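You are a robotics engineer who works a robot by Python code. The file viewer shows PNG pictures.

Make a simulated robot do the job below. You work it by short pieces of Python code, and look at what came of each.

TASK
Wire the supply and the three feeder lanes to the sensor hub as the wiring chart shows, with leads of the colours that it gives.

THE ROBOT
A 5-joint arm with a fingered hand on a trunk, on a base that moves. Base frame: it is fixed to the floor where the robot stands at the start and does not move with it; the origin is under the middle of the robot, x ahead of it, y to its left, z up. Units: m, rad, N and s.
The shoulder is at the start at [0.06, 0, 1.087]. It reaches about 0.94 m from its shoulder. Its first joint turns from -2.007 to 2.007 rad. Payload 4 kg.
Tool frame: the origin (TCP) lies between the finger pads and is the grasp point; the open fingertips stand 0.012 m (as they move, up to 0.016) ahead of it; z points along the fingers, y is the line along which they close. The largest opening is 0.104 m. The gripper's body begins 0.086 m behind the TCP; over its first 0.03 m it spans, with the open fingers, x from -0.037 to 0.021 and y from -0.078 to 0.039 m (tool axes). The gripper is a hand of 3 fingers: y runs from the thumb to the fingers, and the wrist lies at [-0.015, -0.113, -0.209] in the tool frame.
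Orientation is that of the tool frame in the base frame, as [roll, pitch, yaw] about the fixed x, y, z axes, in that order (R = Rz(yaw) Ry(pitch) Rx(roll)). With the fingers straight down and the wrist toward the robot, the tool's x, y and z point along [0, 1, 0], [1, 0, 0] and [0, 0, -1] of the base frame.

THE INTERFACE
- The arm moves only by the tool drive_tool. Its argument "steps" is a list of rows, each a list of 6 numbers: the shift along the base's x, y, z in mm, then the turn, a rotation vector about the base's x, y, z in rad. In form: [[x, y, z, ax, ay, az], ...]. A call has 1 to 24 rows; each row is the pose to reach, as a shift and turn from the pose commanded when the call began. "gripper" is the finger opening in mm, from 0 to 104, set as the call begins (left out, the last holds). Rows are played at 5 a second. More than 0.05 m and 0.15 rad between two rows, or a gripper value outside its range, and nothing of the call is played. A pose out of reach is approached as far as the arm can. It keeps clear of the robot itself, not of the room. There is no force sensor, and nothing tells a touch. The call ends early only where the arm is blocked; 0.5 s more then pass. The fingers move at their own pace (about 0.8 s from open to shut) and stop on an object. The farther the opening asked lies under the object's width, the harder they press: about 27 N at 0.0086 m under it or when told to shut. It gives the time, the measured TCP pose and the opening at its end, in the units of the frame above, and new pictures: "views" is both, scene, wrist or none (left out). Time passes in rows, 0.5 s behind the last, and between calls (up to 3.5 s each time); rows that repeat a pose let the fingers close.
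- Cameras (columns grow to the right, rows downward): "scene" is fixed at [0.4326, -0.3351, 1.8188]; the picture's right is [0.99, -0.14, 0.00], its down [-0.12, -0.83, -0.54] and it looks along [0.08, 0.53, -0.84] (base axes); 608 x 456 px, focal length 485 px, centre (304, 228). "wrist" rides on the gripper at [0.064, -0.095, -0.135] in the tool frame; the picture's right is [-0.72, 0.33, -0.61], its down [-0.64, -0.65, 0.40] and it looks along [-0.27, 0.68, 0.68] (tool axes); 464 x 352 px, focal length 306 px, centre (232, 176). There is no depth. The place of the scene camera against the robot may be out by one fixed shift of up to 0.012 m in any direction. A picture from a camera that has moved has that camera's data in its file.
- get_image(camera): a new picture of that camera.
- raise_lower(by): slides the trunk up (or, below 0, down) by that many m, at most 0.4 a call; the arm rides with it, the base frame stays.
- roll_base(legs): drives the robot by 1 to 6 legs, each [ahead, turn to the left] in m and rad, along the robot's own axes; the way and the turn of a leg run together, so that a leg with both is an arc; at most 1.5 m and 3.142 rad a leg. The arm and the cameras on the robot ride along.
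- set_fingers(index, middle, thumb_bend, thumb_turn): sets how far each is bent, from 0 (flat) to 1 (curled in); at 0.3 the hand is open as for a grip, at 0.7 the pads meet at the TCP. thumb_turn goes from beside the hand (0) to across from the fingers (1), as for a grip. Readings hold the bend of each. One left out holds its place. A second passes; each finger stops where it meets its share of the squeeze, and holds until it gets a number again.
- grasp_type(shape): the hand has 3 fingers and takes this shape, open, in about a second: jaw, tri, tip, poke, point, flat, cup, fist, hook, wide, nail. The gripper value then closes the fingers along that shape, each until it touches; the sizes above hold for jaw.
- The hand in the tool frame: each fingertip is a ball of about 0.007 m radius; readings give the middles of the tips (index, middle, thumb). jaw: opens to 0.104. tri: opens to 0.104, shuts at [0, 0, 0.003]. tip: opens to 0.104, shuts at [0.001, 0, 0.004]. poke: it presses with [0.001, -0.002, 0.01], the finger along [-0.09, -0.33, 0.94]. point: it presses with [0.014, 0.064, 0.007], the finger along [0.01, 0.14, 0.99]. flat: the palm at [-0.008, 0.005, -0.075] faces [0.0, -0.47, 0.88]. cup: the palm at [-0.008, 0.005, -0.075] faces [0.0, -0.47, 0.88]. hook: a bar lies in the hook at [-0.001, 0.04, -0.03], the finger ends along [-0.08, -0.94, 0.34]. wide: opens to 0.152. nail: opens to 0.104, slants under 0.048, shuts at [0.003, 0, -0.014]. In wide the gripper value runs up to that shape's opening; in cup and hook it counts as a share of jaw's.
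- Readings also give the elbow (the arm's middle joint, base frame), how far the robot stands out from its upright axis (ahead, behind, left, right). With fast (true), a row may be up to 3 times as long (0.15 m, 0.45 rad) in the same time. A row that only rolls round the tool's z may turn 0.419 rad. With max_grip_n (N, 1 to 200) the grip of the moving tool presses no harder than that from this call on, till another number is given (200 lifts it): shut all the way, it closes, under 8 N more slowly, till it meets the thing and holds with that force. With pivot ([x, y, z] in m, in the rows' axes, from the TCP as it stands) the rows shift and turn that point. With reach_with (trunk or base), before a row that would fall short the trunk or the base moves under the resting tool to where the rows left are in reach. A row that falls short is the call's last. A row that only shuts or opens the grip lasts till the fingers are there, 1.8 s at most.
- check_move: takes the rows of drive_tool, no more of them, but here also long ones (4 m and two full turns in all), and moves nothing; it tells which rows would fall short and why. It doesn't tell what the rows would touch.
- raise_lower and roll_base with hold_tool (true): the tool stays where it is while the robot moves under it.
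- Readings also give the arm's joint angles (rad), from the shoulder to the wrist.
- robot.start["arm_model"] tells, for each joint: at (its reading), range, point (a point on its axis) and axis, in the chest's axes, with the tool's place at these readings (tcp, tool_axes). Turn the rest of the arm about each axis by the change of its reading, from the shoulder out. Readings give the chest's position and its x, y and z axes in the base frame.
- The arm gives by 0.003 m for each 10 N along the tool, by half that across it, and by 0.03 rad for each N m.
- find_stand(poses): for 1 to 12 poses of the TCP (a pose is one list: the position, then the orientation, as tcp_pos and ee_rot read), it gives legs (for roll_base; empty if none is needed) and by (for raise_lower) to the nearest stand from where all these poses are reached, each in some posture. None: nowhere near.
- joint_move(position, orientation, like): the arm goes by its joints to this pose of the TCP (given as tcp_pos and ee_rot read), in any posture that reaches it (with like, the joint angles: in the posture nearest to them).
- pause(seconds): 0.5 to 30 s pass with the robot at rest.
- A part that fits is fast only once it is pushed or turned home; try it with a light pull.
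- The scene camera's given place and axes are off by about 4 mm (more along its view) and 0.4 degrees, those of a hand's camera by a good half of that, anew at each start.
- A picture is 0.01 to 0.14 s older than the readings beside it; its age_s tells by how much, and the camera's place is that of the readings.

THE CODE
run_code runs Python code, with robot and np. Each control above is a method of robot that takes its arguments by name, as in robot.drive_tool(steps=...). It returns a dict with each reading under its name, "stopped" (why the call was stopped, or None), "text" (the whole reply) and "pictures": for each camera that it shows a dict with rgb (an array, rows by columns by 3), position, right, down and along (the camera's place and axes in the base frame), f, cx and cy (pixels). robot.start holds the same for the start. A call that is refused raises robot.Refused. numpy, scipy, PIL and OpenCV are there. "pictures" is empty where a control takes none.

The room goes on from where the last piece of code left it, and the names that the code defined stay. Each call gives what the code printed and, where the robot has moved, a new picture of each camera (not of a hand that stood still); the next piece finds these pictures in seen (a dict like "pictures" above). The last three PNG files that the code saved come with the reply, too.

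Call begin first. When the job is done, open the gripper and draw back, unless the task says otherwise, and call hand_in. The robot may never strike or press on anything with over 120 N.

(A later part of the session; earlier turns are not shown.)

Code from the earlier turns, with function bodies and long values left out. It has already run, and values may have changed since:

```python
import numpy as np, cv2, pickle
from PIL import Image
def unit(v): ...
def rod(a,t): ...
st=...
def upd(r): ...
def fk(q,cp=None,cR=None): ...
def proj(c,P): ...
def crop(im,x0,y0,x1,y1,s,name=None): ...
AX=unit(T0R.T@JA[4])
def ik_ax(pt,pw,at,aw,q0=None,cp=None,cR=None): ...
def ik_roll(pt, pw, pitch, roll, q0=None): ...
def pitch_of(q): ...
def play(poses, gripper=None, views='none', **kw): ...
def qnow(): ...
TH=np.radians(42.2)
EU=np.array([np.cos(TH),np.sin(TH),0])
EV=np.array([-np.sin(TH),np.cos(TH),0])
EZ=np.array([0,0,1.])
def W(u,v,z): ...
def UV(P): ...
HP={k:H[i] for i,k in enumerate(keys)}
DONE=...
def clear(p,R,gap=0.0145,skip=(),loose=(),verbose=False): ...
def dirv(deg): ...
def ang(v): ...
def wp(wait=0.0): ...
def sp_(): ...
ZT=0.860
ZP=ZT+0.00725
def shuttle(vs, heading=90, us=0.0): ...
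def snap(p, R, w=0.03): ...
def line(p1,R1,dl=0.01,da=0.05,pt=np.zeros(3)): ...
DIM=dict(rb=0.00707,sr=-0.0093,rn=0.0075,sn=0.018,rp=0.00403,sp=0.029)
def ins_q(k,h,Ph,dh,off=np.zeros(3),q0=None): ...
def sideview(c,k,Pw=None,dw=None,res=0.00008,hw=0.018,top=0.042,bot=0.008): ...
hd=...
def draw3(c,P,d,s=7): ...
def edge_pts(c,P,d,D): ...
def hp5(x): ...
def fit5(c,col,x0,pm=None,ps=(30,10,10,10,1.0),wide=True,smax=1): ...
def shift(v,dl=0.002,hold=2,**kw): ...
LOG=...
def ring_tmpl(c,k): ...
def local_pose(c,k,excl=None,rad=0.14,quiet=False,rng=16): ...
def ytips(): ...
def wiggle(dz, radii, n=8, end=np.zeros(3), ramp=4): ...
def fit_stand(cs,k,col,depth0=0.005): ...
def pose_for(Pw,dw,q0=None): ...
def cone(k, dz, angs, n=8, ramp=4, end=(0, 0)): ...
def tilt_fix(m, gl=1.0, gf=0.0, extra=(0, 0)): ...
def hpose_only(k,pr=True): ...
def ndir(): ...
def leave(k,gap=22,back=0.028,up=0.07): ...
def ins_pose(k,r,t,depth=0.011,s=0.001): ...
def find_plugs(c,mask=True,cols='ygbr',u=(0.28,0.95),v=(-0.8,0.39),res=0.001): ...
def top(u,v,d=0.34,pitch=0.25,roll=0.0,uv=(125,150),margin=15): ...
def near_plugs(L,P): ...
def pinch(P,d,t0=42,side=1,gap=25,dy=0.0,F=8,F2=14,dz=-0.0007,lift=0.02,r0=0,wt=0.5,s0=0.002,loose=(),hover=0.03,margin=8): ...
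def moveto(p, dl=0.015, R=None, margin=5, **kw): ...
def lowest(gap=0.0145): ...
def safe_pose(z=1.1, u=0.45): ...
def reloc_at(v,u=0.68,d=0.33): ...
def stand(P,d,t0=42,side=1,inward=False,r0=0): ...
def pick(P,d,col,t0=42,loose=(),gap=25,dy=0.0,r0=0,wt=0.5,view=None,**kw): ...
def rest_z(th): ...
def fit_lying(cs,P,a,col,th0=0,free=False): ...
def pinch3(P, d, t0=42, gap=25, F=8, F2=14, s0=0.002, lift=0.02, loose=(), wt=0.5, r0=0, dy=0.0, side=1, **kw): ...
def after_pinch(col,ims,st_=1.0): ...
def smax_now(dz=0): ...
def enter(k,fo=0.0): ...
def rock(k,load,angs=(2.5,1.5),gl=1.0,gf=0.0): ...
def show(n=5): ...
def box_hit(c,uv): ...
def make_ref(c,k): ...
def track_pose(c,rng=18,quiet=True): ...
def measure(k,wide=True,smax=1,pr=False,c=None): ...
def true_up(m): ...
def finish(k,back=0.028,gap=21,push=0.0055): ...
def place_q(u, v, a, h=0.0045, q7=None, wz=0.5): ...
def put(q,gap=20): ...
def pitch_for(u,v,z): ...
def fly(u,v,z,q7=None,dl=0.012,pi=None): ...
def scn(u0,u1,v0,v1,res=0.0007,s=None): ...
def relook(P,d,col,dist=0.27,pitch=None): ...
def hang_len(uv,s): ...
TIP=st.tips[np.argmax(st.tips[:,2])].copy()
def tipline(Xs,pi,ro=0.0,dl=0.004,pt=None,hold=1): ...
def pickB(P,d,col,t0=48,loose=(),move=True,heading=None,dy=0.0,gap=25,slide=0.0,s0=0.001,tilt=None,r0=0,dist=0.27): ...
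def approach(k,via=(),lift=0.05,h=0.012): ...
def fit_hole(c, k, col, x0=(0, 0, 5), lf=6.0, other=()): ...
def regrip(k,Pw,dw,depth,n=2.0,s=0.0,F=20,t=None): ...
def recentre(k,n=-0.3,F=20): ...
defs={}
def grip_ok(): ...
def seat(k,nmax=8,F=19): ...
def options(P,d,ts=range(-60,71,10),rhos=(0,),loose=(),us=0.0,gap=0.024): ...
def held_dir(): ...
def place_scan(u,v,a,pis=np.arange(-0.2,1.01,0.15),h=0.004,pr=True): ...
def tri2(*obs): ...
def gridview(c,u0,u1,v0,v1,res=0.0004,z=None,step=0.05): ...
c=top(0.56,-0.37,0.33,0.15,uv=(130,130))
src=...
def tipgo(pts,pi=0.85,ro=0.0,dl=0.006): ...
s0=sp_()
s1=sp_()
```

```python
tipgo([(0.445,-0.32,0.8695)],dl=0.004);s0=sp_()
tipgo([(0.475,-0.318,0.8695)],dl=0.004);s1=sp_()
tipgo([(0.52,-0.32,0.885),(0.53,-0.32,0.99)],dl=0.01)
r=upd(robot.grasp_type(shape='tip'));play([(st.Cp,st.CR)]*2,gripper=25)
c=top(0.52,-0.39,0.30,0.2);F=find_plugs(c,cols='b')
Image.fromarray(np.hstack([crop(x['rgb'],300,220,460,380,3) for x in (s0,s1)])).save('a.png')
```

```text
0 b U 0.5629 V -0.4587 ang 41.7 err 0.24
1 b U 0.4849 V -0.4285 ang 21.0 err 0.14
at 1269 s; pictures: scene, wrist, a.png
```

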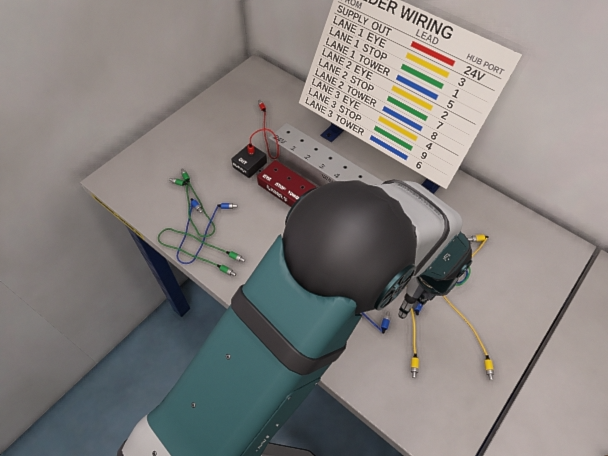

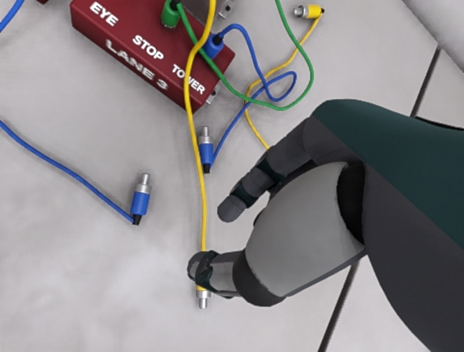

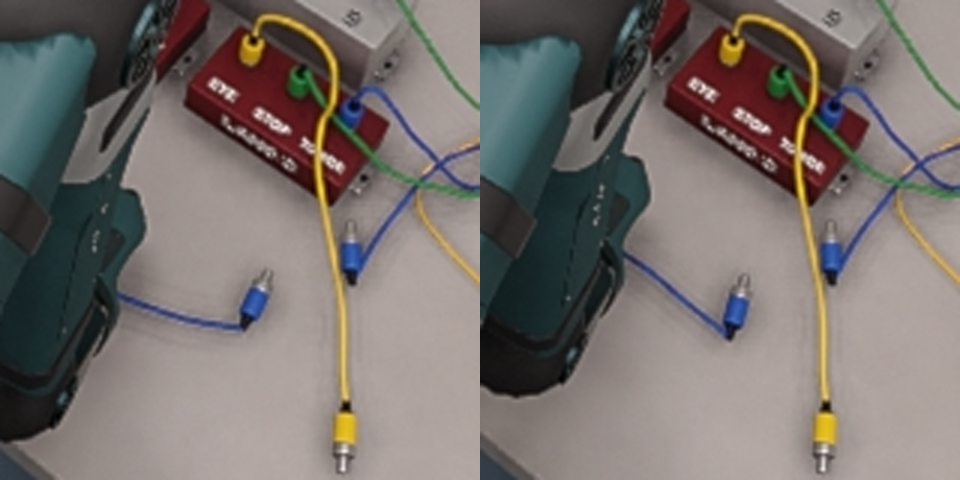

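```python
src='''
def ins_clear(k,vs,t=48,extra=(),h=90):
    cp,cR,D=st.cp.copy(),st.cR.copy(),dict(DONE)
    try:
        st.cR=rod(EZ,np.radians(h)-(st.base[2]-TH))@cR;st.cp=W(0.06*np.cos(np.radians(h)),vs,cp[2])-st.cR@np.array([0.06,0,0])
        for x in extra: DONE[x]='x'
        Ph,dh=hp5(np.array([t,0.5,1,0,0.3]));out=[]
        for hh in (0.012,-0.011):
            q=ins_q(k,hh,Ph,dh);p,R=fk(q);out+=clear(p,R,0.021)
        out.sort();print(k,'vs %.2f r %.0f'%(vs,ang(R@AX)),np.round(q,2),out[:3])
    except AssertionError as e: print(k,vs,'no reach')
    finally:
        st.cp,st.cR=cp,cR;DONE.clear();DONE.update(D)
'''
open('lib38.py','w').write(src);exec(src)
for vs in (-0.1,-0.2,-0.3,-0.4,-0.5): ins_clear('H8',vs,h=60 if vs>-0.25 else 90)
for vs in (-0.1,-0.2,-0.3,-0.4,-0.5): ins_clear('2E',vs,extra=['1T','2S'])
for vs in (0.05,-0.1,-0.2,-0.3,-0.4,-0.5,-0.6,-0.7): ins_clear('1S',vs,extra=['1T','1E'])
for vs in (0.09,-0.1,-0.3,-0.5,-0.6,-0.7): ins_clear('H4',vs,extra=['H3','H5'])
```

```text
H8 vs -0.10 r -16 [ 1.32  1.18  1.36 -0.33 -0.98] [(9.7, 'tips', 'HUB'), (15.1, 'mid', 'chart'), (15.4, 'mid', 'chart')]
H8 vs -0.20 r -8 [ 1.18  1.13  1.47 -0.39 -0.98] [(9.7, 'tips', 'HUB'), (17.1, 'fing', 'HUB'), (19.0, 'mid', 'chart')]
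H8 vs -0.30 r 0 [ 1.57  1.17  1.37 -0.34 -0.98] [(9.7, 'tips', 'HUB'), (17.1, 'fing', 'HUB'), (20.1, 'tips', 'plugH9')]
H8 vs -0.40 r 8 [ 1.43  1.18  1.35 -0.32 -0.98] [(9.7, 'tips', 'HUB'), (17.1, 'fing', 'HUB'), (17.8, 'tips', 'plugH9')]
H8 vs -0.50 r 16 [ 1.3   1.22  1.25 -0.27 -0.98] [(9.7, 'tips', 'HUB'), (15.8, 'tips', 'plugH9'), (17.1, 'fing', 'HUB')]
2E vs -0.10 r -3 [ 1.63  1.1   1.73 -0.62 -0.98] [(9.7, 'tips', 'L2'), (14.6, 'fing', 'plug1T'), (17.1, 'fing', 'L2')]
2E vs -0.20 r 6 [ 1.47  1.09  1.73 -0.62 -0.98] [(9.7, 'tips', 'L2'), (15.7, 'fing', 'plug1T'), (16.5, 'tips', 'plug2S')]
2E vs -0.30 r 15 [ 1.32  1.11  1.68 -0.58 -0.98] [(9.7, 'tips', 'L2'), (14.1, 'tips', 'plug2S'), (17.2, 'fing', 'L2')]
2E vs -0.40 r 23 [ 1.17  1.15  1.56 -0.51 -0.98] [(9.7, 'tips', 'L2'), (12.2, 'tips', 'plug2S'), (15.7, 'tips', 'plug2S')]
2E vs -0.50 r 30 [ 1.05  1.23  1.37 -0.39 -0.98] [(9.7, 'tips', 'L2'), (10.8, 'tips', 'plug2S'), (11.8, 'thumb', 'plug2S')]
1S vs 0.05 r -6 [ 1.68  1.1   1.71 -0.61 -0.98] [(-1.3, 'fing', 'plug1E'), (9.5, 'tips', 'L1'), (12.8, 'mid', 'plug1E')]
1S vs -0.10 r 7 [ 1.44  1.1   1.73 -0.62 -0.98] [(-6.0, 'fing', 'plug1E'), (7.7, 'mid', 'plug1E'), (9.5, 'tips', 'L1')]
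1S vs -0.20 r 16 [ 1.29  1.12  1.66 -0.57 -0.98] [(-5.9, 'fing', 'plug1E'), (4.9, 'mid', 'plug1E'), (9.1, 'fing', 'plug1E')]
1S vs -0.30 r 24 [ 1.15  1.16  1.53 -0.49 -0.98] [(-3.6, 'fing', 'plug1E'), (3.8, 'mid', 'plug1E'), (8.1, 'fing', 'plug1E')]
1S vs -0.40 r 31 [ 1.03  1.24  1.32 -0.36 -0.98] [(-1.7, 'fing', 'plug1E'), (4.1, 'mid', 'plug1E'), (8.1, 'fing', 'plug1E')]
1S vs -0.50 r 38 [ 0.92  1.38  1.   -0.18 -0.98] [(0.8, 'fing', 'plug1E'), (5.3, 'mid', 'plug1E'), (7.7, 'thumb', 'plug1T')]
1S -0.6 no reach
1S -0.7 no reach
H4 vs 0.09 r -16 [ 1.85  1.25  1.19 -0.23 -0.98] [(5.8, 'fing', 'plugH3'), (9.7, 'tips', 'HUB'), (15.4, 'mid', 'chart')]
H4 vs -0.10 r -1 [ 1.59  1.17  1.37 -0.34 -0.98] [(-3.9, 'fing', 'plugH3'), (9.7, 'tips', 'HUB'), (12.4, 'mid', 'plugH3')]
H4 vs -0.30 r 14 [ 1.32  1.21  1.28 -0.28 -0.98] [(-4.6, 'fing', 'plugH3'), (6.2, 'mid', 'plugH3'), (9.7, 'tips', 'HUB')]
H4 vs -0.50 r 28 [ 1.08  1.42  0.82 -0.03 -0.98] [(-1.1, 'fing', 'plugH3'), (4.6, 'mid', 'plugH3'), (9.6, 'fing', 'plugH3')]
H4 -0.6 no reach
H4 -0.7 no reach
at 1269 s; pictures: none, as the robot has not moved
```

```python
hd.rv=-0.2
pickB(F[1][1],F[1][2],'b')
```

```text
r -24 stand -0.265
shoulder [ 0.0282 -0.2655  1.2861] heading 61.1
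reloc holes [['H4', 'H5', 'H6', 'H7', '2E', '2S']] shift UV [-1.0135  0.3138 -0.1398] rot [ 0.0453  1.1863 -2.8005] cost 1.2
relook U 0.4839 V -0.4313 ang 20.8 tilt -0.5 err 0.14
two views [-0.6 -0.1  3.2] ang 20.6 tilt -0.7 err 0.23
using top view
t,rho [47.8  0. ] q [ 1.49  1.27  2.12 -1.25  1.07] e 0.0000 [(-0.7, 'tips', 'table'), (8.1, 'fing', 'table'), (10.5, 'thumb', 'table')]
closed gap 8.2 held up 1.9 0.9 [ 0.0011  0.0136  0.0032  0.0023 -0.0094  0.0035]
lifted gap 8.3 [ 0.0014  0.0129  0.0035  0.     -0.0104  0.0031]
in hand [49.5 -2.1  1.  -5.6  2.8] sc 21 prior t 47.8 y 2.6
at 1293 s; pictures: scene, wrist, a.png
```

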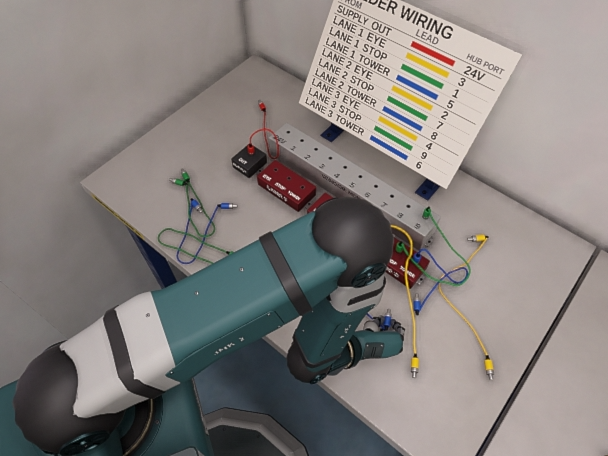

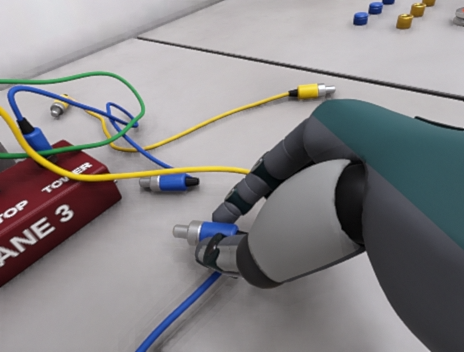

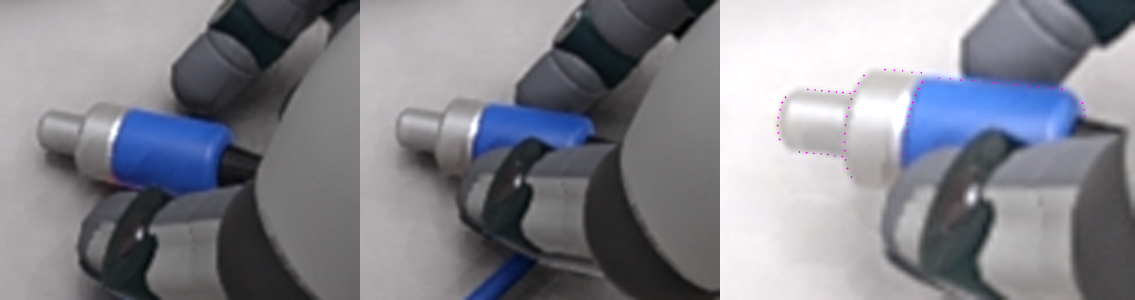

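```python
m=approach('H8',lift=0.10,via=[(0.58,-0.37,1.03)]);show(1)
```

```text
holes [('H6', [-1.5, 0.1]), ('H7', [-1.4, 0.4]), ('H8', [-1.0, 0.4])] dUV [0.5 0.2 0.5] rot [ 1.2  0.6 -1.7]
x [49.9 -2.5  0.5 -2.2  2.8] sc 20 nh 3| fwd 1.9 left 1.4 up 12.05 | lean 2.4 2.5 | held 0.5
at 1306 s; pictures: scene, wrist, a.png
```

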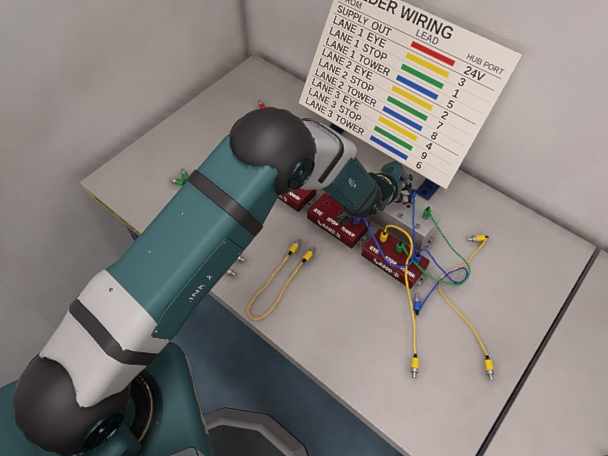

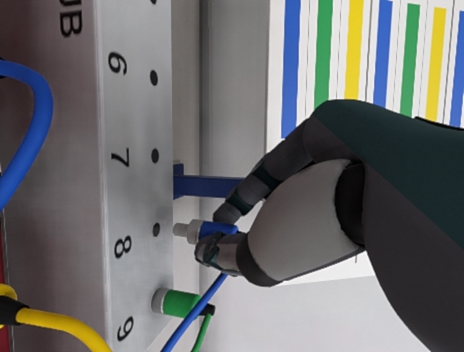

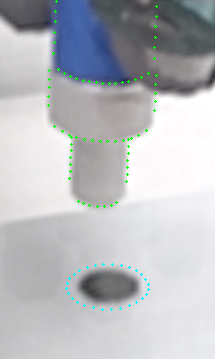

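```python
src='''
def insert(k):
    m=enter(k);ims=hd.ims[-2:]
    if not(true_up(m)<-0.0011 and hd.sc>10): print('NOT ENTERED');show(4);return False
    ok=seat(k);print('seat',ok);ims+=hd.ims[-2:]
    if ok: ok=finish(k);print('finish',ok);hd.ims=ims+hd.ims[-2:]
    show(6);return ok
'''
open('lib39.py','w').write(src);exec(src)
ok=insert('H8')
```

```text
x [49.5 -2.2  0.4 -2.6  2.7] sc 21 nh 3| fwd -1.9 left -0.4 up 4.17 | lean -0.6 -0.0 | held 1.2
x [49.4 -2.2  0.5 -2.7  2.7] sc 22 nh 3| fwd -0.1 left -0.3 up 1.68 | lean -0.8 -0.0 | held 1.1
x [49.9 -2.7  1.  -3.   2.8] sc 18 nh 20| fwd 0.3 left -0.8 up -0.53 | lean -0.5 -0.6 | held 1.5
x [50.  -2.1  1.1 -4.2  2.8] sc 15 nh 20| fwd -0.5 left -0.9 up -1.66 | lean -1.1 -1.5 | held 1.7
true up -1.71 load 0.7 gap 0.0058
x [49.9 -2.5  0.9 -2.5  2.7] sc 14 nh 19| fwd 0.2 left -0.9 up -4.25 | lean 0.1 1.1 | held 1.7
   true up -4.16 load 0.7 nh 19
in hole: top leans fwd 4.9 left -2.0 depth 5.1 off -0.4 sc 30
x [50.6  1.3  0.6 -1.6 -0.7] sc 21 nh 20| fwd -2.0 left -0.8 up -3.88 | lean -5.3 0.2 | held 1.1
x [50.7  1.2  0.6 -0.5 -0.5] sc 20 nh 19| fwd -0.9 left -0.8 up -3.87 | lean 0.2 -0.8 | held 1.2
x [50.6  1.   1.8 -1.3 -0.6] sc 15 nh 18| fwd -0.6 left -0.9 up -4.80 | lean 0.0 -0.4 | held 4.0
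   true up -5.08 load 2.9 nh 18
x [50.6  0.8  2.2 -2.3 -0.6] sc 16 nh 18| fwd -0.5 left -0.8 up -5.46 | lean -0.5 -0.9 | held 5.0
   true up -5.59 load 3.9 nh 18
x [50.6  0.7  2.6 -2.9 -0.6] sc 14 nh 18| fwd -0.7 left -1.0 up -5.79 | lean -0.8 -0.4 | held 5.4
   true up -5.98 load 4.3 nh 18
x [50.4  0.8  2.8 -3.  -0.6] sc 16 nh 18| fwd -0.9 left -1.1 up -6.04 | lean -0.9 -0.2 | held 5.6
   true up -6.32 load 4.5 nh 18
x [50.5  0.9  3.  -3.4 -0.6] sc 15 nh 18| fwd -1.4 left -1.1 up -6.83 | lean -1.1 -0.2 | held 5.2
   true up -7.28 load 4.1 nh 18
x [50.3  1.1  3.1 -3.1 -0.7] sc 20 nh 18| fwd -1.3 left -0.9 up -7.69 | lean -1.1 0.4 | held 5.1
   true up -8.11 load 4.0 nh 18
x [50.5  0.8  3.4 -2.7 -0.6] sc 13 nh 18| fwd -1.3 left -0.9 up -8.28 | lean -0.6 0.1 | held 5.3
   true up -8.73 load 4.2 nh 18
seat False
at 1354 s; pictures: scene, wrist, a.png
```

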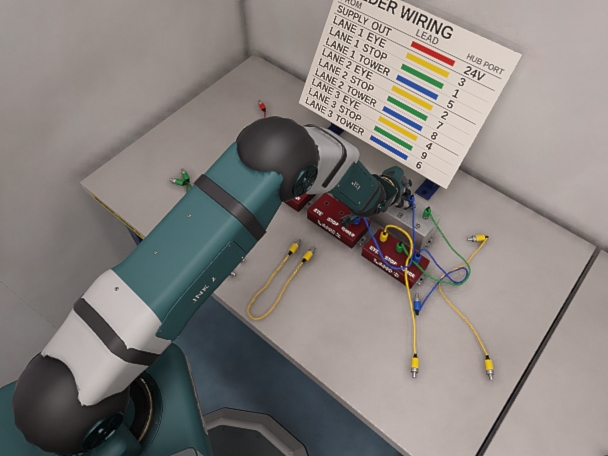

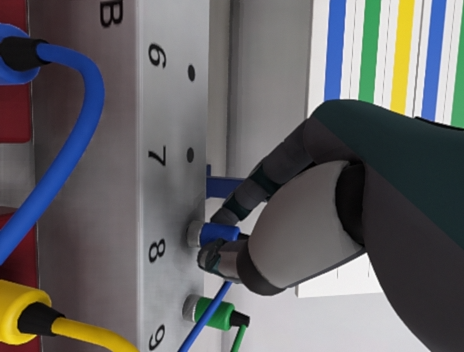

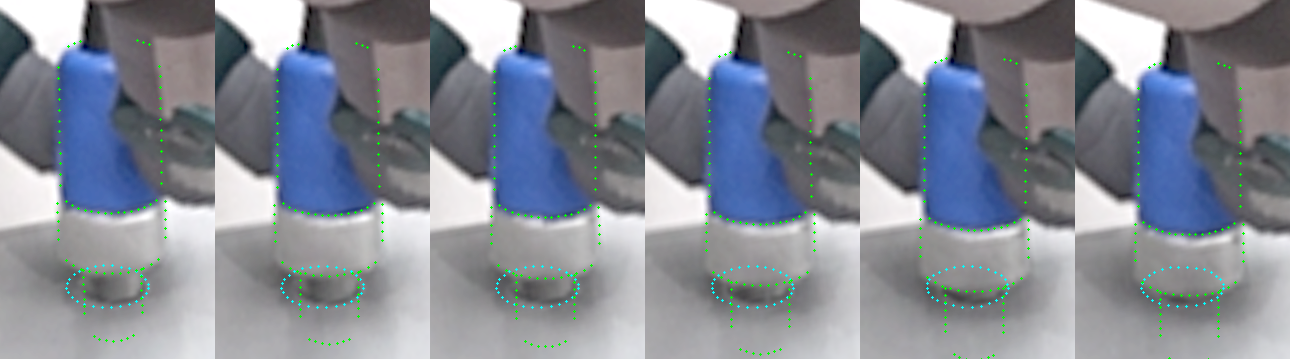

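```python
hd.ims=[];ok=seat('H8',nmax=5);print(ok);ims=hd.ims[-3:]
if ok: ok=finish('H8');print(ok);hd.ims=ims+hd.ims
show(6)
```

```text
x [50.3  0.9  3.8 -3.1 -0.6] sc 18 nh 18| fwd -1.3 left -1.0 up -8.75 | lean -1.0 -0.1 | held 5.3
   true up -9.17 load 4.1 nh 18
x [50.7  0.8  4.  -2.2 -0.5] sc 13 nh 18| fwd -0.7 left -0.6 up -9.23 | lean -0.1 0.4 | held 5.4
   true up -9.53 load 4.3 nh 18
x [50.7  0.8  4.2 -2.5 -0.5] sc 14 nh 18| fwd -1.1 left -0.8 up -9.39 | lean -0.3 -0.2 | held 5.8
   true up -9.81 load 4.7 nh 18
x [50.3  1.1  4.3 -2.7 -0.6] sc 14 nh 18| fwd -1.8 left -0.6 up -9.55 | lean -0.8 0.1 | held 6.0
   true up -10.19 load 4.9 nh 18
True
x [50.5  1.1  4.6 -2.3 -0.6] sc 13 nh 18| fwd -1.6 left -0.6 up -9.57 | lean -0.5 0.2 | held 6.3
x [50.7  1.2  3.  -3.  -0.5] sc 14 nh 18| fwd -1.7 left -1.0 up -9.49 | lean -1.1 -0.5 | held -0.2
home -10.17, under pull -10.09 (pull 1.3 mm)
x [50.4  1.3  3.8 -2.9 -0.6] sc 13 nh 18| fwd -1.7 left -1.0 up -9.58 | lean -1.0 -0.3 | held 4.2
NOT HOME
False
at 1378 s; pictures: scene, wrist, a.png
```

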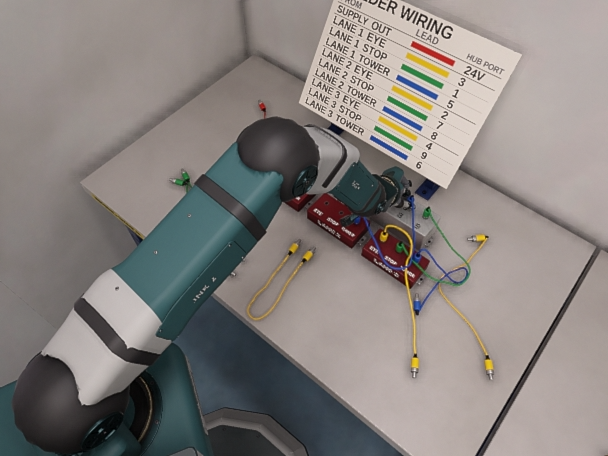

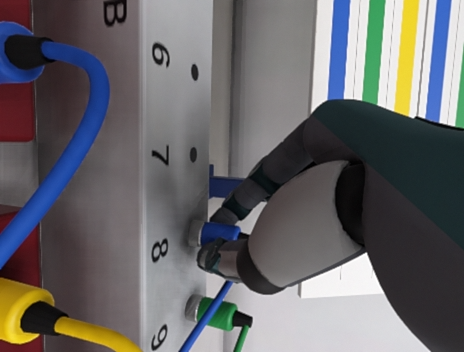

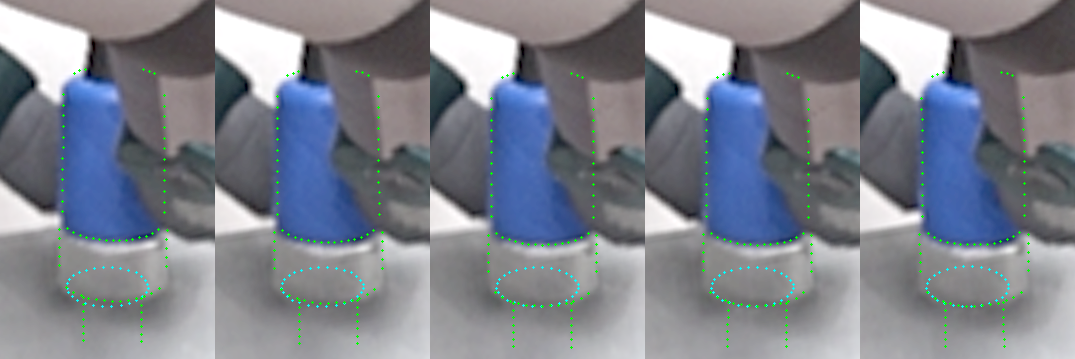

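```python
hd.ims=[];recentre('H8')
for i in range(2): m=rock('H8',0.0045,(2.0,1.2))
show(5)
```

```text
in hole: top leans fwd 0.2 left -1.8 depth 10.2 off -0.4 sc 26
x [50.7  0.3 -0.  -3.5  0.3] sc 14 nh 19| fwd -1.2 left -1.0 up -10.13 | lean -1.9 -1.1 | held 1.5
x [50.7  0.5 -0.1 -2.7  0.3] sc 14 nh 19| fwd -0.8 left -1.2 up -10.11 | lean -1.3 -2.0 | held 1.6
x [50.6  0.1  1.4 -4.6  0.3] sc 14 nh 19| fwd -1.2 left -1.0 up -10.14 | lean -2.4 -1.6 | held 5.4
   true up -10.34 load 3.9 nh 19
x [50.7  0.   1.9 -5.4  0.3] sc 14 nh 16| fwd -1.3 left -0.6 up -10.19 | lean -2.5 -0.8 | held 6.4
   true up -10.38 load 4.9 nh 16
at 1393 s; pictures: scene, wrist, a.png
```

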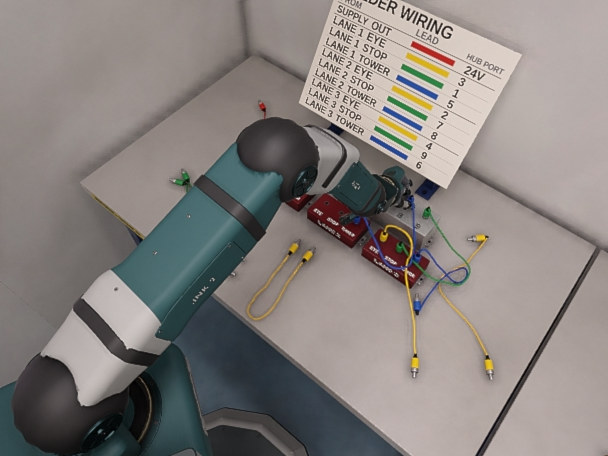

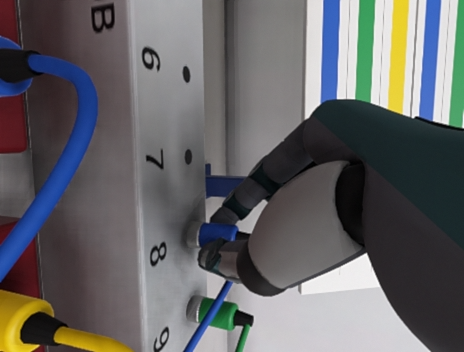

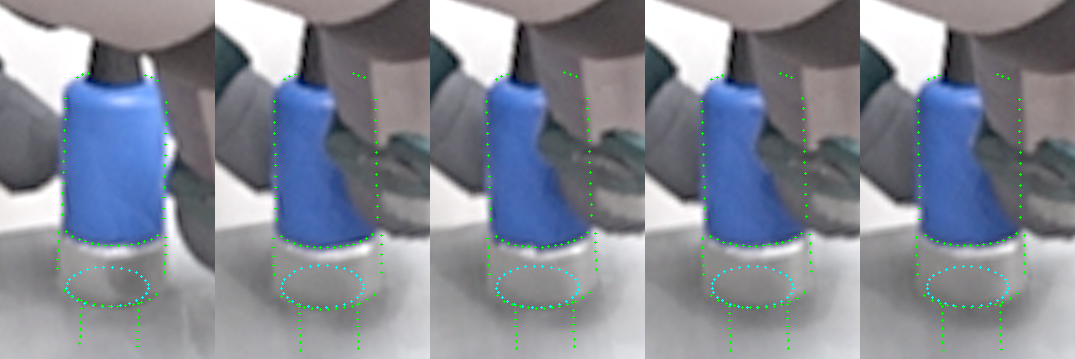

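```python
c=hd.m['c']
ims=[sideview(c,k,HP[k]+0.019*EZ,-EZ,res=0.0001,hw=0.013,top=0.035,bot=0.01) for k in ('H6','H7','H8','H9')]
Image.fromarray(np.hstack(ims)).save('a.png')
Image.fromarray(crop(c['rgb'],140,130,270,340,5)).save('b.png')
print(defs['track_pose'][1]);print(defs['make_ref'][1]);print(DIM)
```

```text
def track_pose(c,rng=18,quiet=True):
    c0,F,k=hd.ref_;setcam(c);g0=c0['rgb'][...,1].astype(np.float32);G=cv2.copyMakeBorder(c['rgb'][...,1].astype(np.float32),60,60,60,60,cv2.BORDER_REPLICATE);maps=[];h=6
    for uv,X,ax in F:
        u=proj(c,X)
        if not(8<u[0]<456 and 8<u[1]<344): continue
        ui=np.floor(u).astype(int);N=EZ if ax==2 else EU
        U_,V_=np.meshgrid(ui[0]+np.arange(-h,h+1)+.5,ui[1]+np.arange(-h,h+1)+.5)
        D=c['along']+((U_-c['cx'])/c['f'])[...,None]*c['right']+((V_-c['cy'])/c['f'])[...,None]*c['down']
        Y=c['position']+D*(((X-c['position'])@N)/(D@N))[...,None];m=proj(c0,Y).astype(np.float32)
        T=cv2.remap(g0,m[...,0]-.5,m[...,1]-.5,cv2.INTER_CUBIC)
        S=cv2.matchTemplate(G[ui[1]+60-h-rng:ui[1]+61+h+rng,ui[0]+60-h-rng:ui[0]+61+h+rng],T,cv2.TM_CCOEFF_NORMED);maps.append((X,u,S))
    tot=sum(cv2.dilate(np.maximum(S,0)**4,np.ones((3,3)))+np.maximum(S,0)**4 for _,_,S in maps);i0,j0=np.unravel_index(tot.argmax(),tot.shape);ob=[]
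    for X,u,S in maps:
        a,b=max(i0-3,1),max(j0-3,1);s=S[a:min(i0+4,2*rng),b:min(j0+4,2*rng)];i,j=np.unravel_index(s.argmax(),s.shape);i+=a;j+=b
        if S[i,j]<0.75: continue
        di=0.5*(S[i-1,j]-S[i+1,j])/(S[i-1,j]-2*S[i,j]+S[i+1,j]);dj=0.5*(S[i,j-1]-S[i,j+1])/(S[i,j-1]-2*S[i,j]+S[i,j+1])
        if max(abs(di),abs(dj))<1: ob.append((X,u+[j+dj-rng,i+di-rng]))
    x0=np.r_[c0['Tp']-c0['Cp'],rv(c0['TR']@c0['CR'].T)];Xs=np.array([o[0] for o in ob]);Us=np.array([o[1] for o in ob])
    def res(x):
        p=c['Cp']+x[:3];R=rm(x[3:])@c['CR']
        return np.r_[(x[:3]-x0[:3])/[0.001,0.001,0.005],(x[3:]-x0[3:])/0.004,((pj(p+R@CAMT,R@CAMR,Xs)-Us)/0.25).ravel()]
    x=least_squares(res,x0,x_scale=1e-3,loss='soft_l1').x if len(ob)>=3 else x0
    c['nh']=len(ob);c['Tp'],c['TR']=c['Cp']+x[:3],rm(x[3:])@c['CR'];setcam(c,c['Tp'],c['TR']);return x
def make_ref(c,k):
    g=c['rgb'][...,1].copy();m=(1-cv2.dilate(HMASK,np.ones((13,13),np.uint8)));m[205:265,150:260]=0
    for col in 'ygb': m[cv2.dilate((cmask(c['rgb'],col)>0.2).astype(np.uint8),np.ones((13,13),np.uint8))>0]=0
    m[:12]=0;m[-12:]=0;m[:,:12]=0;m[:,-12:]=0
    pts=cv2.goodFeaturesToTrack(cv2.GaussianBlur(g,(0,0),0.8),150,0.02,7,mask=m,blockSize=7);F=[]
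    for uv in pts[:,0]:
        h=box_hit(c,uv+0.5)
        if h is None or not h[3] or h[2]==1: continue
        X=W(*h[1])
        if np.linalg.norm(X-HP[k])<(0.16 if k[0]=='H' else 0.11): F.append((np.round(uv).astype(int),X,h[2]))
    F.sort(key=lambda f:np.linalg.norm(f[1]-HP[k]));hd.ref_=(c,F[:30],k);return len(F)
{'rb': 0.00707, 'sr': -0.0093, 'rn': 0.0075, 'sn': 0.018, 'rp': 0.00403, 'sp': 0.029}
at 1393 s; pictures: a.png, b.png
```

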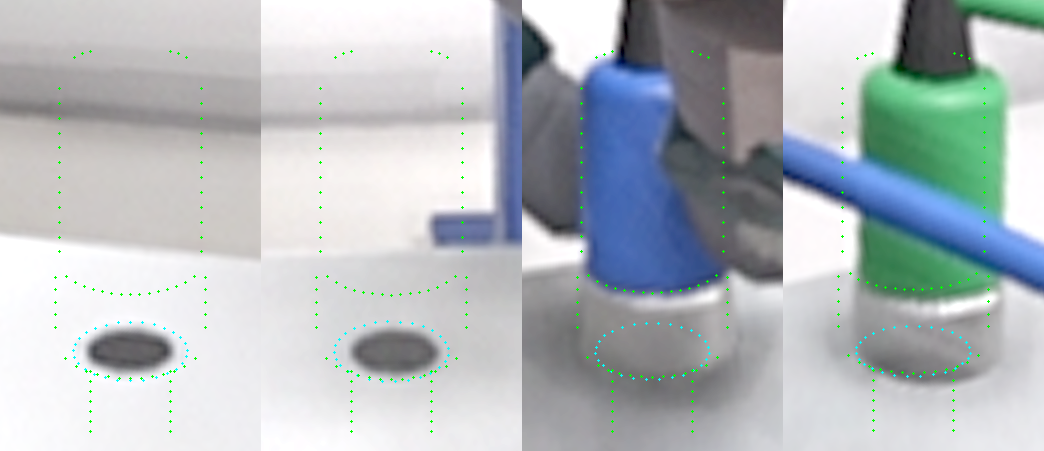

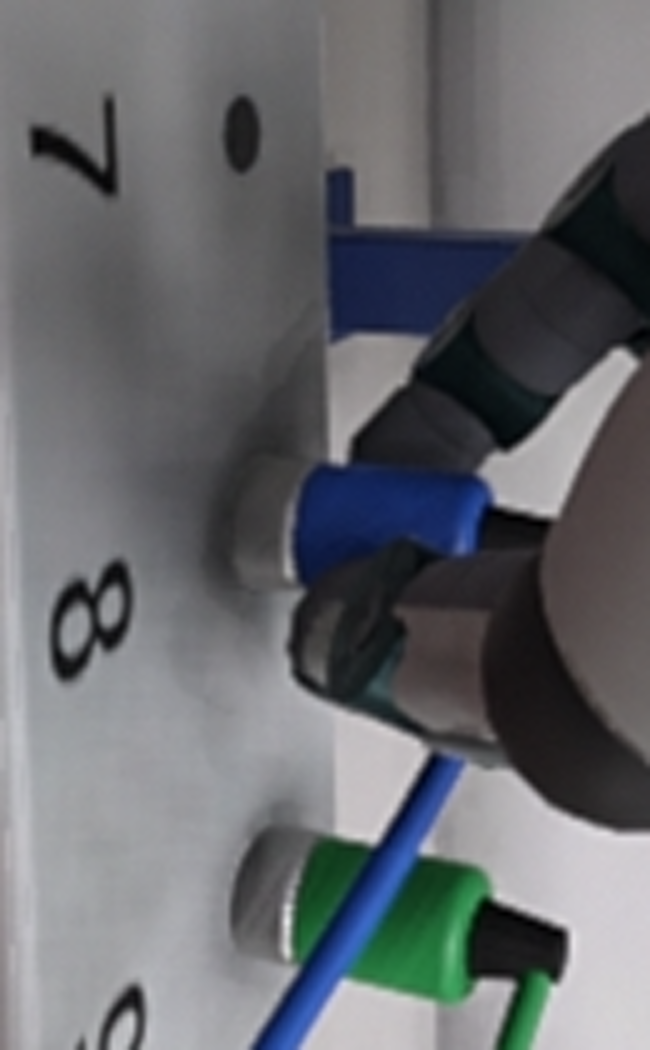

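```python
src='''
def orbit(r=0.0015,n=8,dz=0.0,turns=2):
    p0,R0=st.Cp.copy(),st.CR.copy();q=qnow();P=[];pt=hd.P;X0=p0+R0@pt;dw=R0@hd.d
    for i in range(n*turns+3):
        a=2*np.pi*i/n;rr=r*min(1,(i+1)/2)*(i<n*turns)
        q,e=ik_ax(pt,X0+rr*(np.cos(a)*EU+np.sin(a)*EV)-dz*min(1,(i+1)/3)*EZ,hd.d,dw,q);P.append(fk(q))
    return play(P)
'''
open('lib40.py','w').write(src);exec(src)
play([(st.Cp,st.CR)]*3,gripper=0,max_grip_n=25);hd.ims=[]
for i in range(2):
    orbit(0.0016,dz=0.001);m=measure('H8',True,0.018);hd.ims.append(m['im']);print(true_up(m)*1e3,(hd.bias[2]-hd.b0)*1e3)
show(2)
```

```text
x [50.7 -0.2  2.4 -5.7  0.3] sc 13 nh 16| fwd -1.4 left -0.9 up -10.07 | lean -2.6 -1.1 | held 7.1
-10.288195557702076 5.592245369867133
x [50.7 -0.3  2.8 -5.9  0.4] sc 14 nh 14| fwd -1.2 left -0.8 up -9.96 | lean -2.5 -1.2 | held 7.8
-10.134208946014237 6.318465854692867
at 1401 s; pictures: scene, wrist, a.png
```

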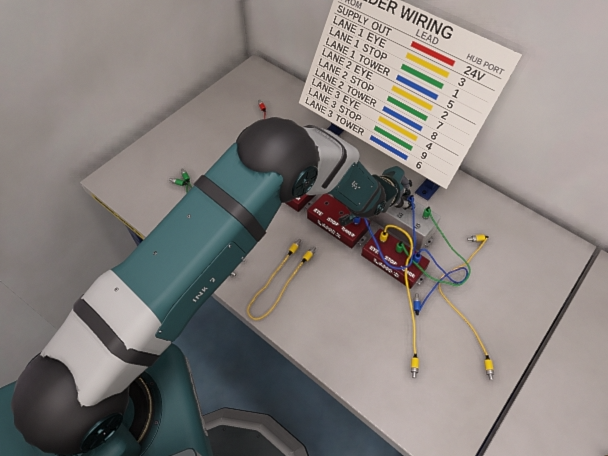

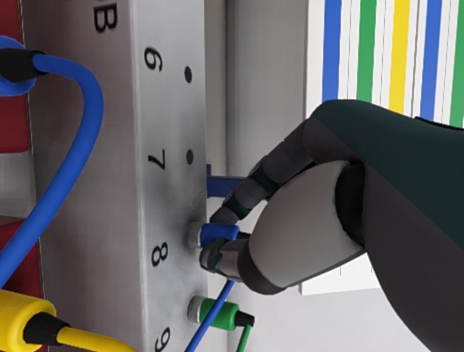

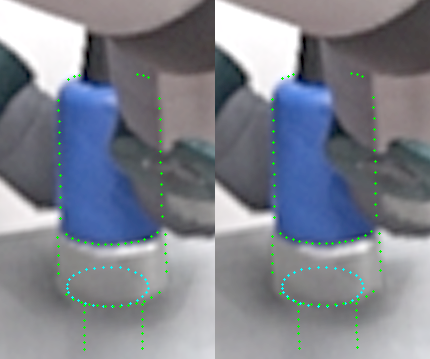

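```python
src='''
def release(k,back=0.028,gap=21):
    shift((hd.bias[2]-hd.b0-0.0005)*EZ)
    play([(st.Cp,st.CR)]*4,gripper=gap);c=wp();track_pose(c);hd.ims.append(sideview(c,k,HP[k]+0.018*EZ,-EZ,res=0.00014,hw=0.015,top=0.04,bot=0.01))
    DONE[k]=hd.col
    n=unit(ndir()*[1,1,0]);R=st.CR.copy();p=st.Cp.copy()
    q,e=snap(p+back*n+0.02*EZ,R);play(line(*fk(q),dl=0.007));hd.cb=wp()
    q,e=snap(p+(back+0.025)*n+0.09*EZ,R);play(line(*fk(q),dl=0.015));return True
'''
open('lib41.py','w').write(src);exec(src)
shift((hd.bias[2]-hd.b0+0.004)*EZ,dl=0.0015);m=measure('H8',False,0.018);print(true_up(m)*1e3,'pull',(hd.b0-hd.bias[2])*1e3)
shift(-(hd.b0-hd.bias[2]+0.005)*EZ,dl=0.002);m=measure('H8',False,0.018);print(true_up(m)*1e3)
release('H8');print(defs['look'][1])
Image.fromarray(crop(hd.cb['rgb'],60,100,260,352,4)).save('a.png')
```

```text
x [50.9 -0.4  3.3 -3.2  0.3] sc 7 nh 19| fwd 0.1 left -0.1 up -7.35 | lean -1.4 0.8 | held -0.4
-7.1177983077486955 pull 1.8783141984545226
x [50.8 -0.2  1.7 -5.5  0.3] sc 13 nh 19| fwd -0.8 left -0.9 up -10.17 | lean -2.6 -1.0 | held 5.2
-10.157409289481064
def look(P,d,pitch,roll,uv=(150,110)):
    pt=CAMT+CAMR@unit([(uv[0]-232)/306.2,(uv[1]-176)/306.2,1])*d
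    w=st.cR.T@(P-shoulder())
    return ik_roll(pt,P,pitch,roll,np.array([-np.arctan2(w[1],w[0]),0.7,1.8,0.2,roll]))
at 1410 s; pictures: scene, wrist, a.png
```

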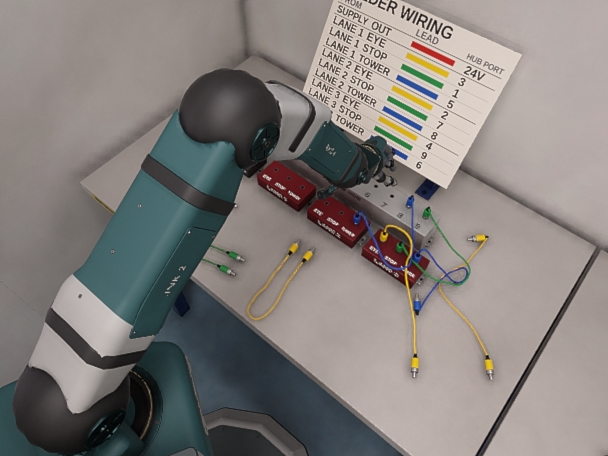

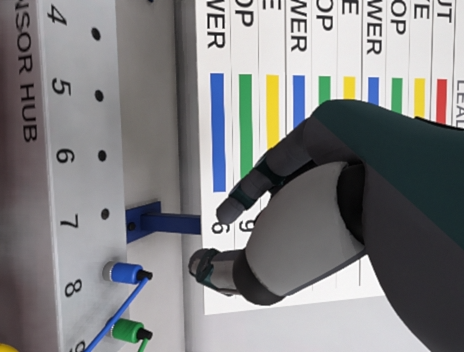

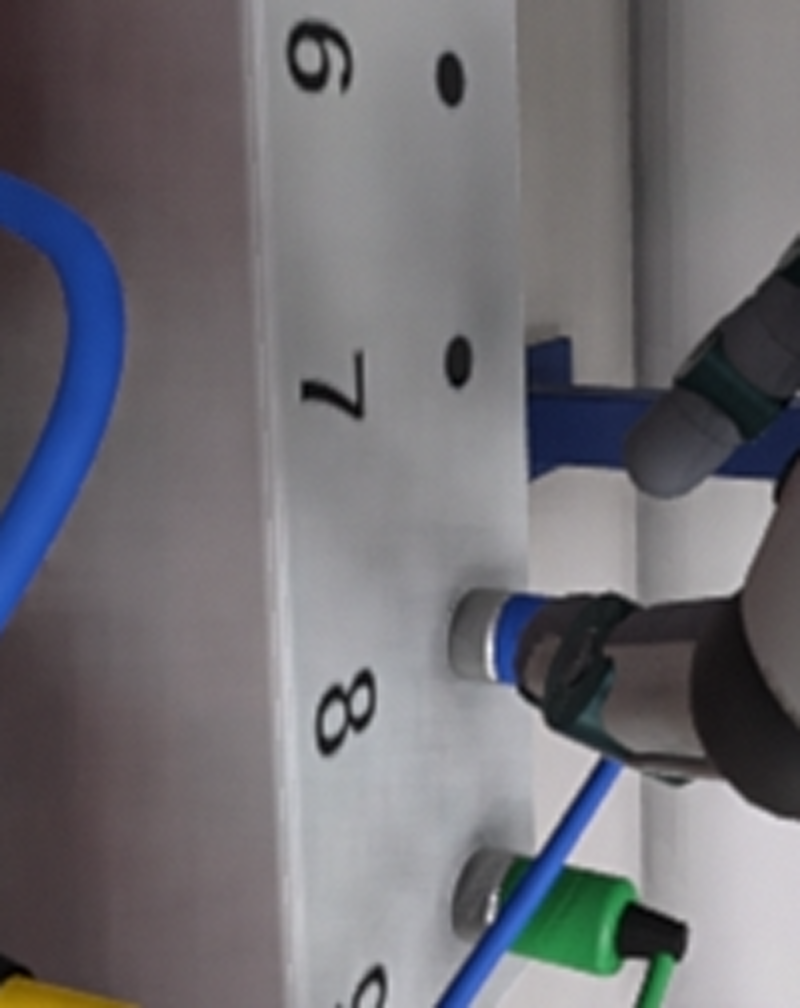

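```python
ims=[sideview(m['c'],'H8',HP['H8']+0.019*EZ,-EZ,res=0.0001,hw=0.013,top=0.035,bot=0.01) for m in LOG[-3:]]
Image.fromarray(np.hstack(ims)).save('a.png');print(DONE)
```

```text
{'3T': 'b', 'S': 'r', '3S': 'g', 'H9': 'g', '3E': 'y', '2T': 'b', 'H8': 'b'}
at 1410 s; pictures: a.png
```

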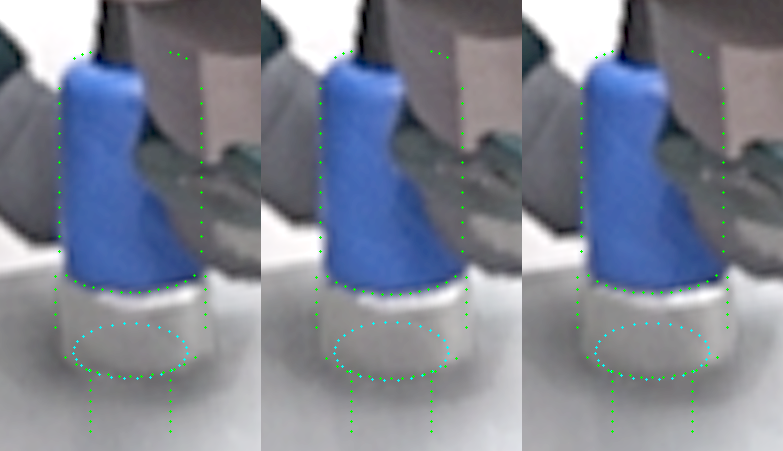

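```python
safe_pose();vs=stand(W(0.4038,-0.0722,ZP),dirv(-78),t0=0,side=-1);shuttle(vs,90);reloc_at(-0.1)
c=top(0.40,-0.07,0.27,0.15);F=find_plugs(c,cols='g')
```

```text
stand V -0.176 r 12.0
shoulder [ 0.0001 -0.1754  1.2851] heading 90.1
reloc holes [['H2', 'H3', 'H4', 'H5', '1E', '1S', '1T', '2E', '2S']] shift UV [-0.318  -2.4344  1.5693] rot [ 0.0623  1.3841 -0.1924] cost 3.3
0 g U 0.3633 V -0.0813 ang -79.5 err 0.10
1 g U 0.4014 V -0.0727 ang -78.3 err 0.11
at 1421 s; pictures: scene, wrist
```

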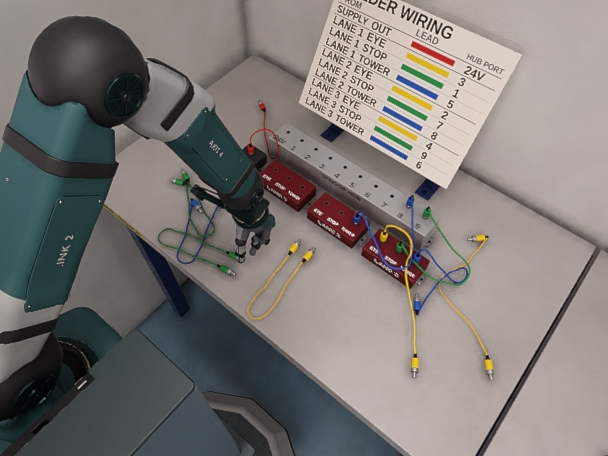

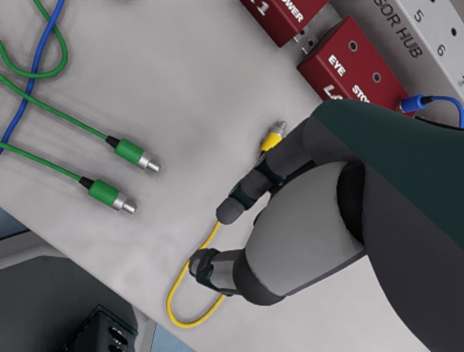

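```python
hd.dt=None
ims=pinch(F[1][1],F[1][2],t0=0,side=-1,gap=24,wt=0.1,F2=18,s0=0,loose=[(F[0][1],F[0][2])])
Image.fromarray(np.hstack(ims)).save('a.png')
assert st.gap>0.006
fly(0.41,-0.04,1.0,dl=0.012,pi=0.45);fly(0.45,-0.04,1.15,dl=0.012,pi=0.35);fly(0.51,-0.05,1.29,dl=0.008,pi=0.35);print(st.gap)
```

```text
t,rho [-0.6 -0. ] q [ 1.35  1.01  2.25 -0.77  0.02] e 0.0000 [(-0.7, 'tips', 'table'), (4.0, 'thumb', 'loose0'), (4.5, 'tips', 'loose0')]
closed gap 11.6 held up 1.9 1.9 [ 0.0023  0.0102  0.0029  0.0007 -0.0136  0.0033]
lifted gap 9.2 [ 0.004   0.0111  0.0038  0.0012 -0.0121  0.0027]
0.009
at 1442 s; pictures: scene, wrist, a.png
```

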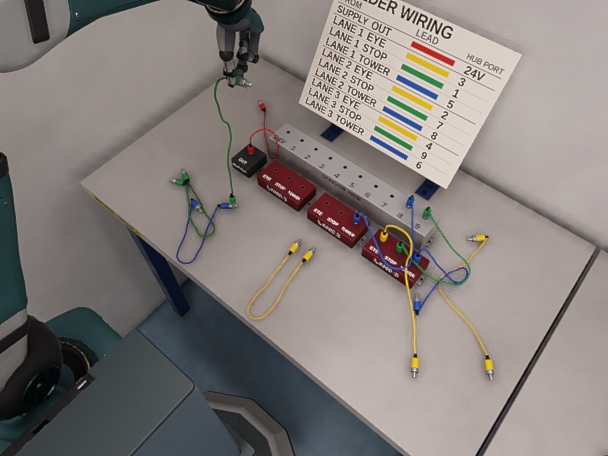

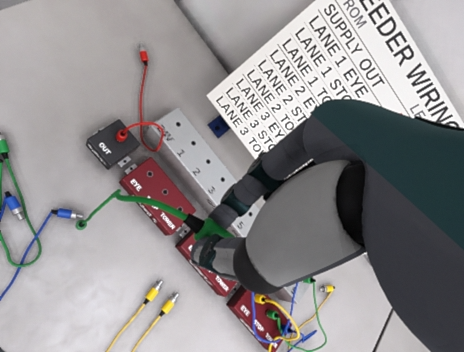

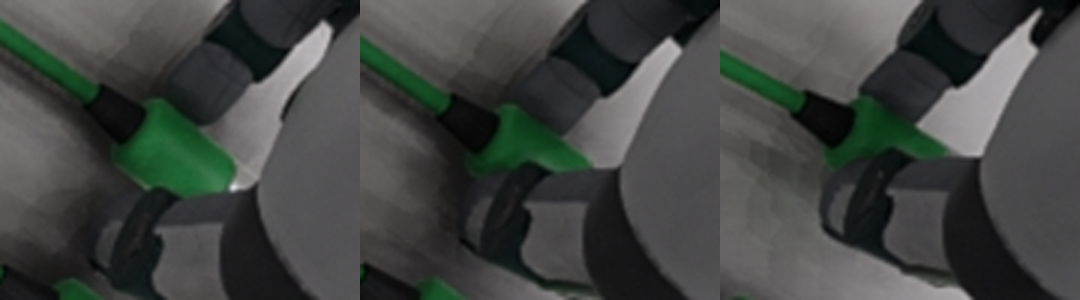

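```python
shuttle(-0.33,90);print(UV(st.Cp))
qP=place_scan(0.455,-0.375,32,pis=[-0.1,0.05,0.2,0.35]);print(np.round(qP,2))
fly(0.525,-0.09,1.29,dl=0.012,pi=0.4);robot.pause(seconds=1.5);s0=sp_()
fly(0.525,-0.09,1.25,dl=0.006,pi=0.35);s1=sp_()
fly(0.50,-0.17,1.215,dl=0.010,pi=0.25);s2=sp_()
fly(0.475,-0.26,1.14,dl=0.012,pi=0.2);s3=sp_()
Image.fromarray(np.hstack([crop(x['rgb'],200,150,360,350,2) for x in (s0,s1,s2,s3)])).save('a.png')
```

```text
shoulder [-0.0002 -0.3305  1.2869] heading 90.0
[ 0.5093 -0.2021  1.2907]
pi -0.10 q7 -2.25 ang 39 tilt 4 centre up 13.7 plug gap 12.4 [(4.0, 'tips', 'table'), (9.3, 'fing', 'table')]
pi 0.05 q7 -2.25 ang 39 tilt -3 centre up 15.0 plug gap 15.9 [(4.0, 'tips', 'table'), (7.7, 'fing', 'table')]
pi 0.20 q7 -2.25 ang 39 tilt -9 centre up 16.0 plug gap 18.0 [(4.0, 'tips', 'table'), (6.0, 'fing', 'table')]
pi 0.35 q7 -2.20 ang 38 tilt -16 centre up 16.6 plug gap 16.2 [(4.0, 'tips', 'table'), (4.4, 'fing', 'table')]
[ 1.58  1.01  1.77  0.46 -2.25]
at 1461 s; pictures: scene, wrist, a.png
```

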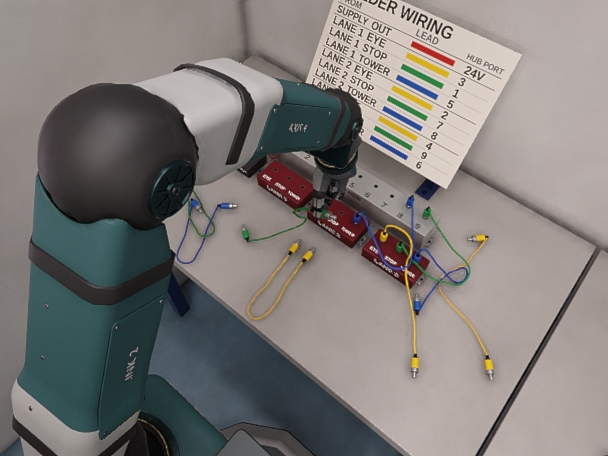

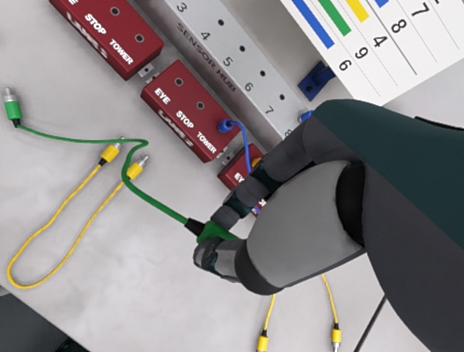

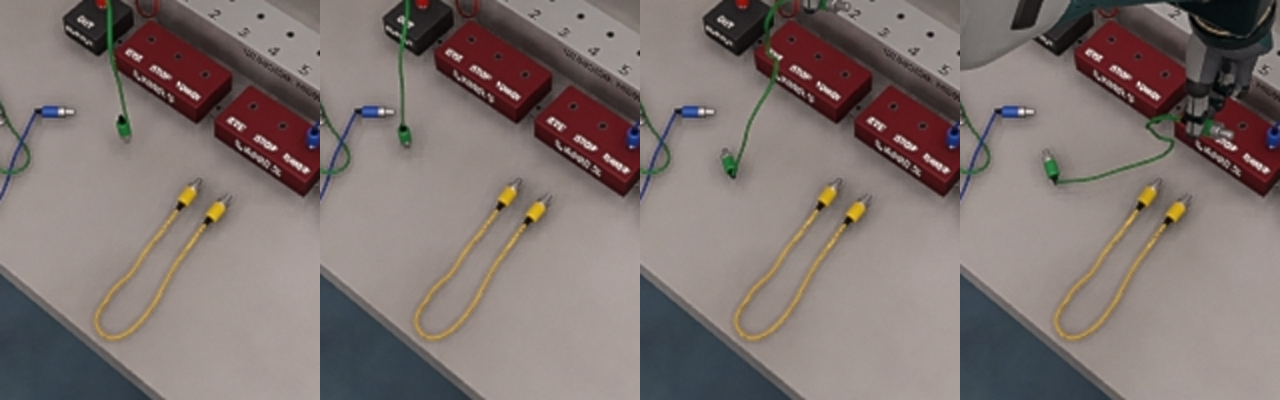

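```python
qP=place_scan(0.46,-0.335,28,pis=[-0.1],pr=False)
fly(0.46,-0.31,1.02,dl=0.012,pi=0.1,q7=-0.8);s0=sp_()
fly(0.46,-0.335,0.93,dl=0.010,pi=pitch_of(qP),q7=qP[4]);s1=sp_()
Image.fromarray(np.hstack([crop(x['rgb'],200,190,400,380,2) for x in (s0,s1)])).save('a.png')
```

```text
at 1468 s; pictures: scene, wrist, a.png
```

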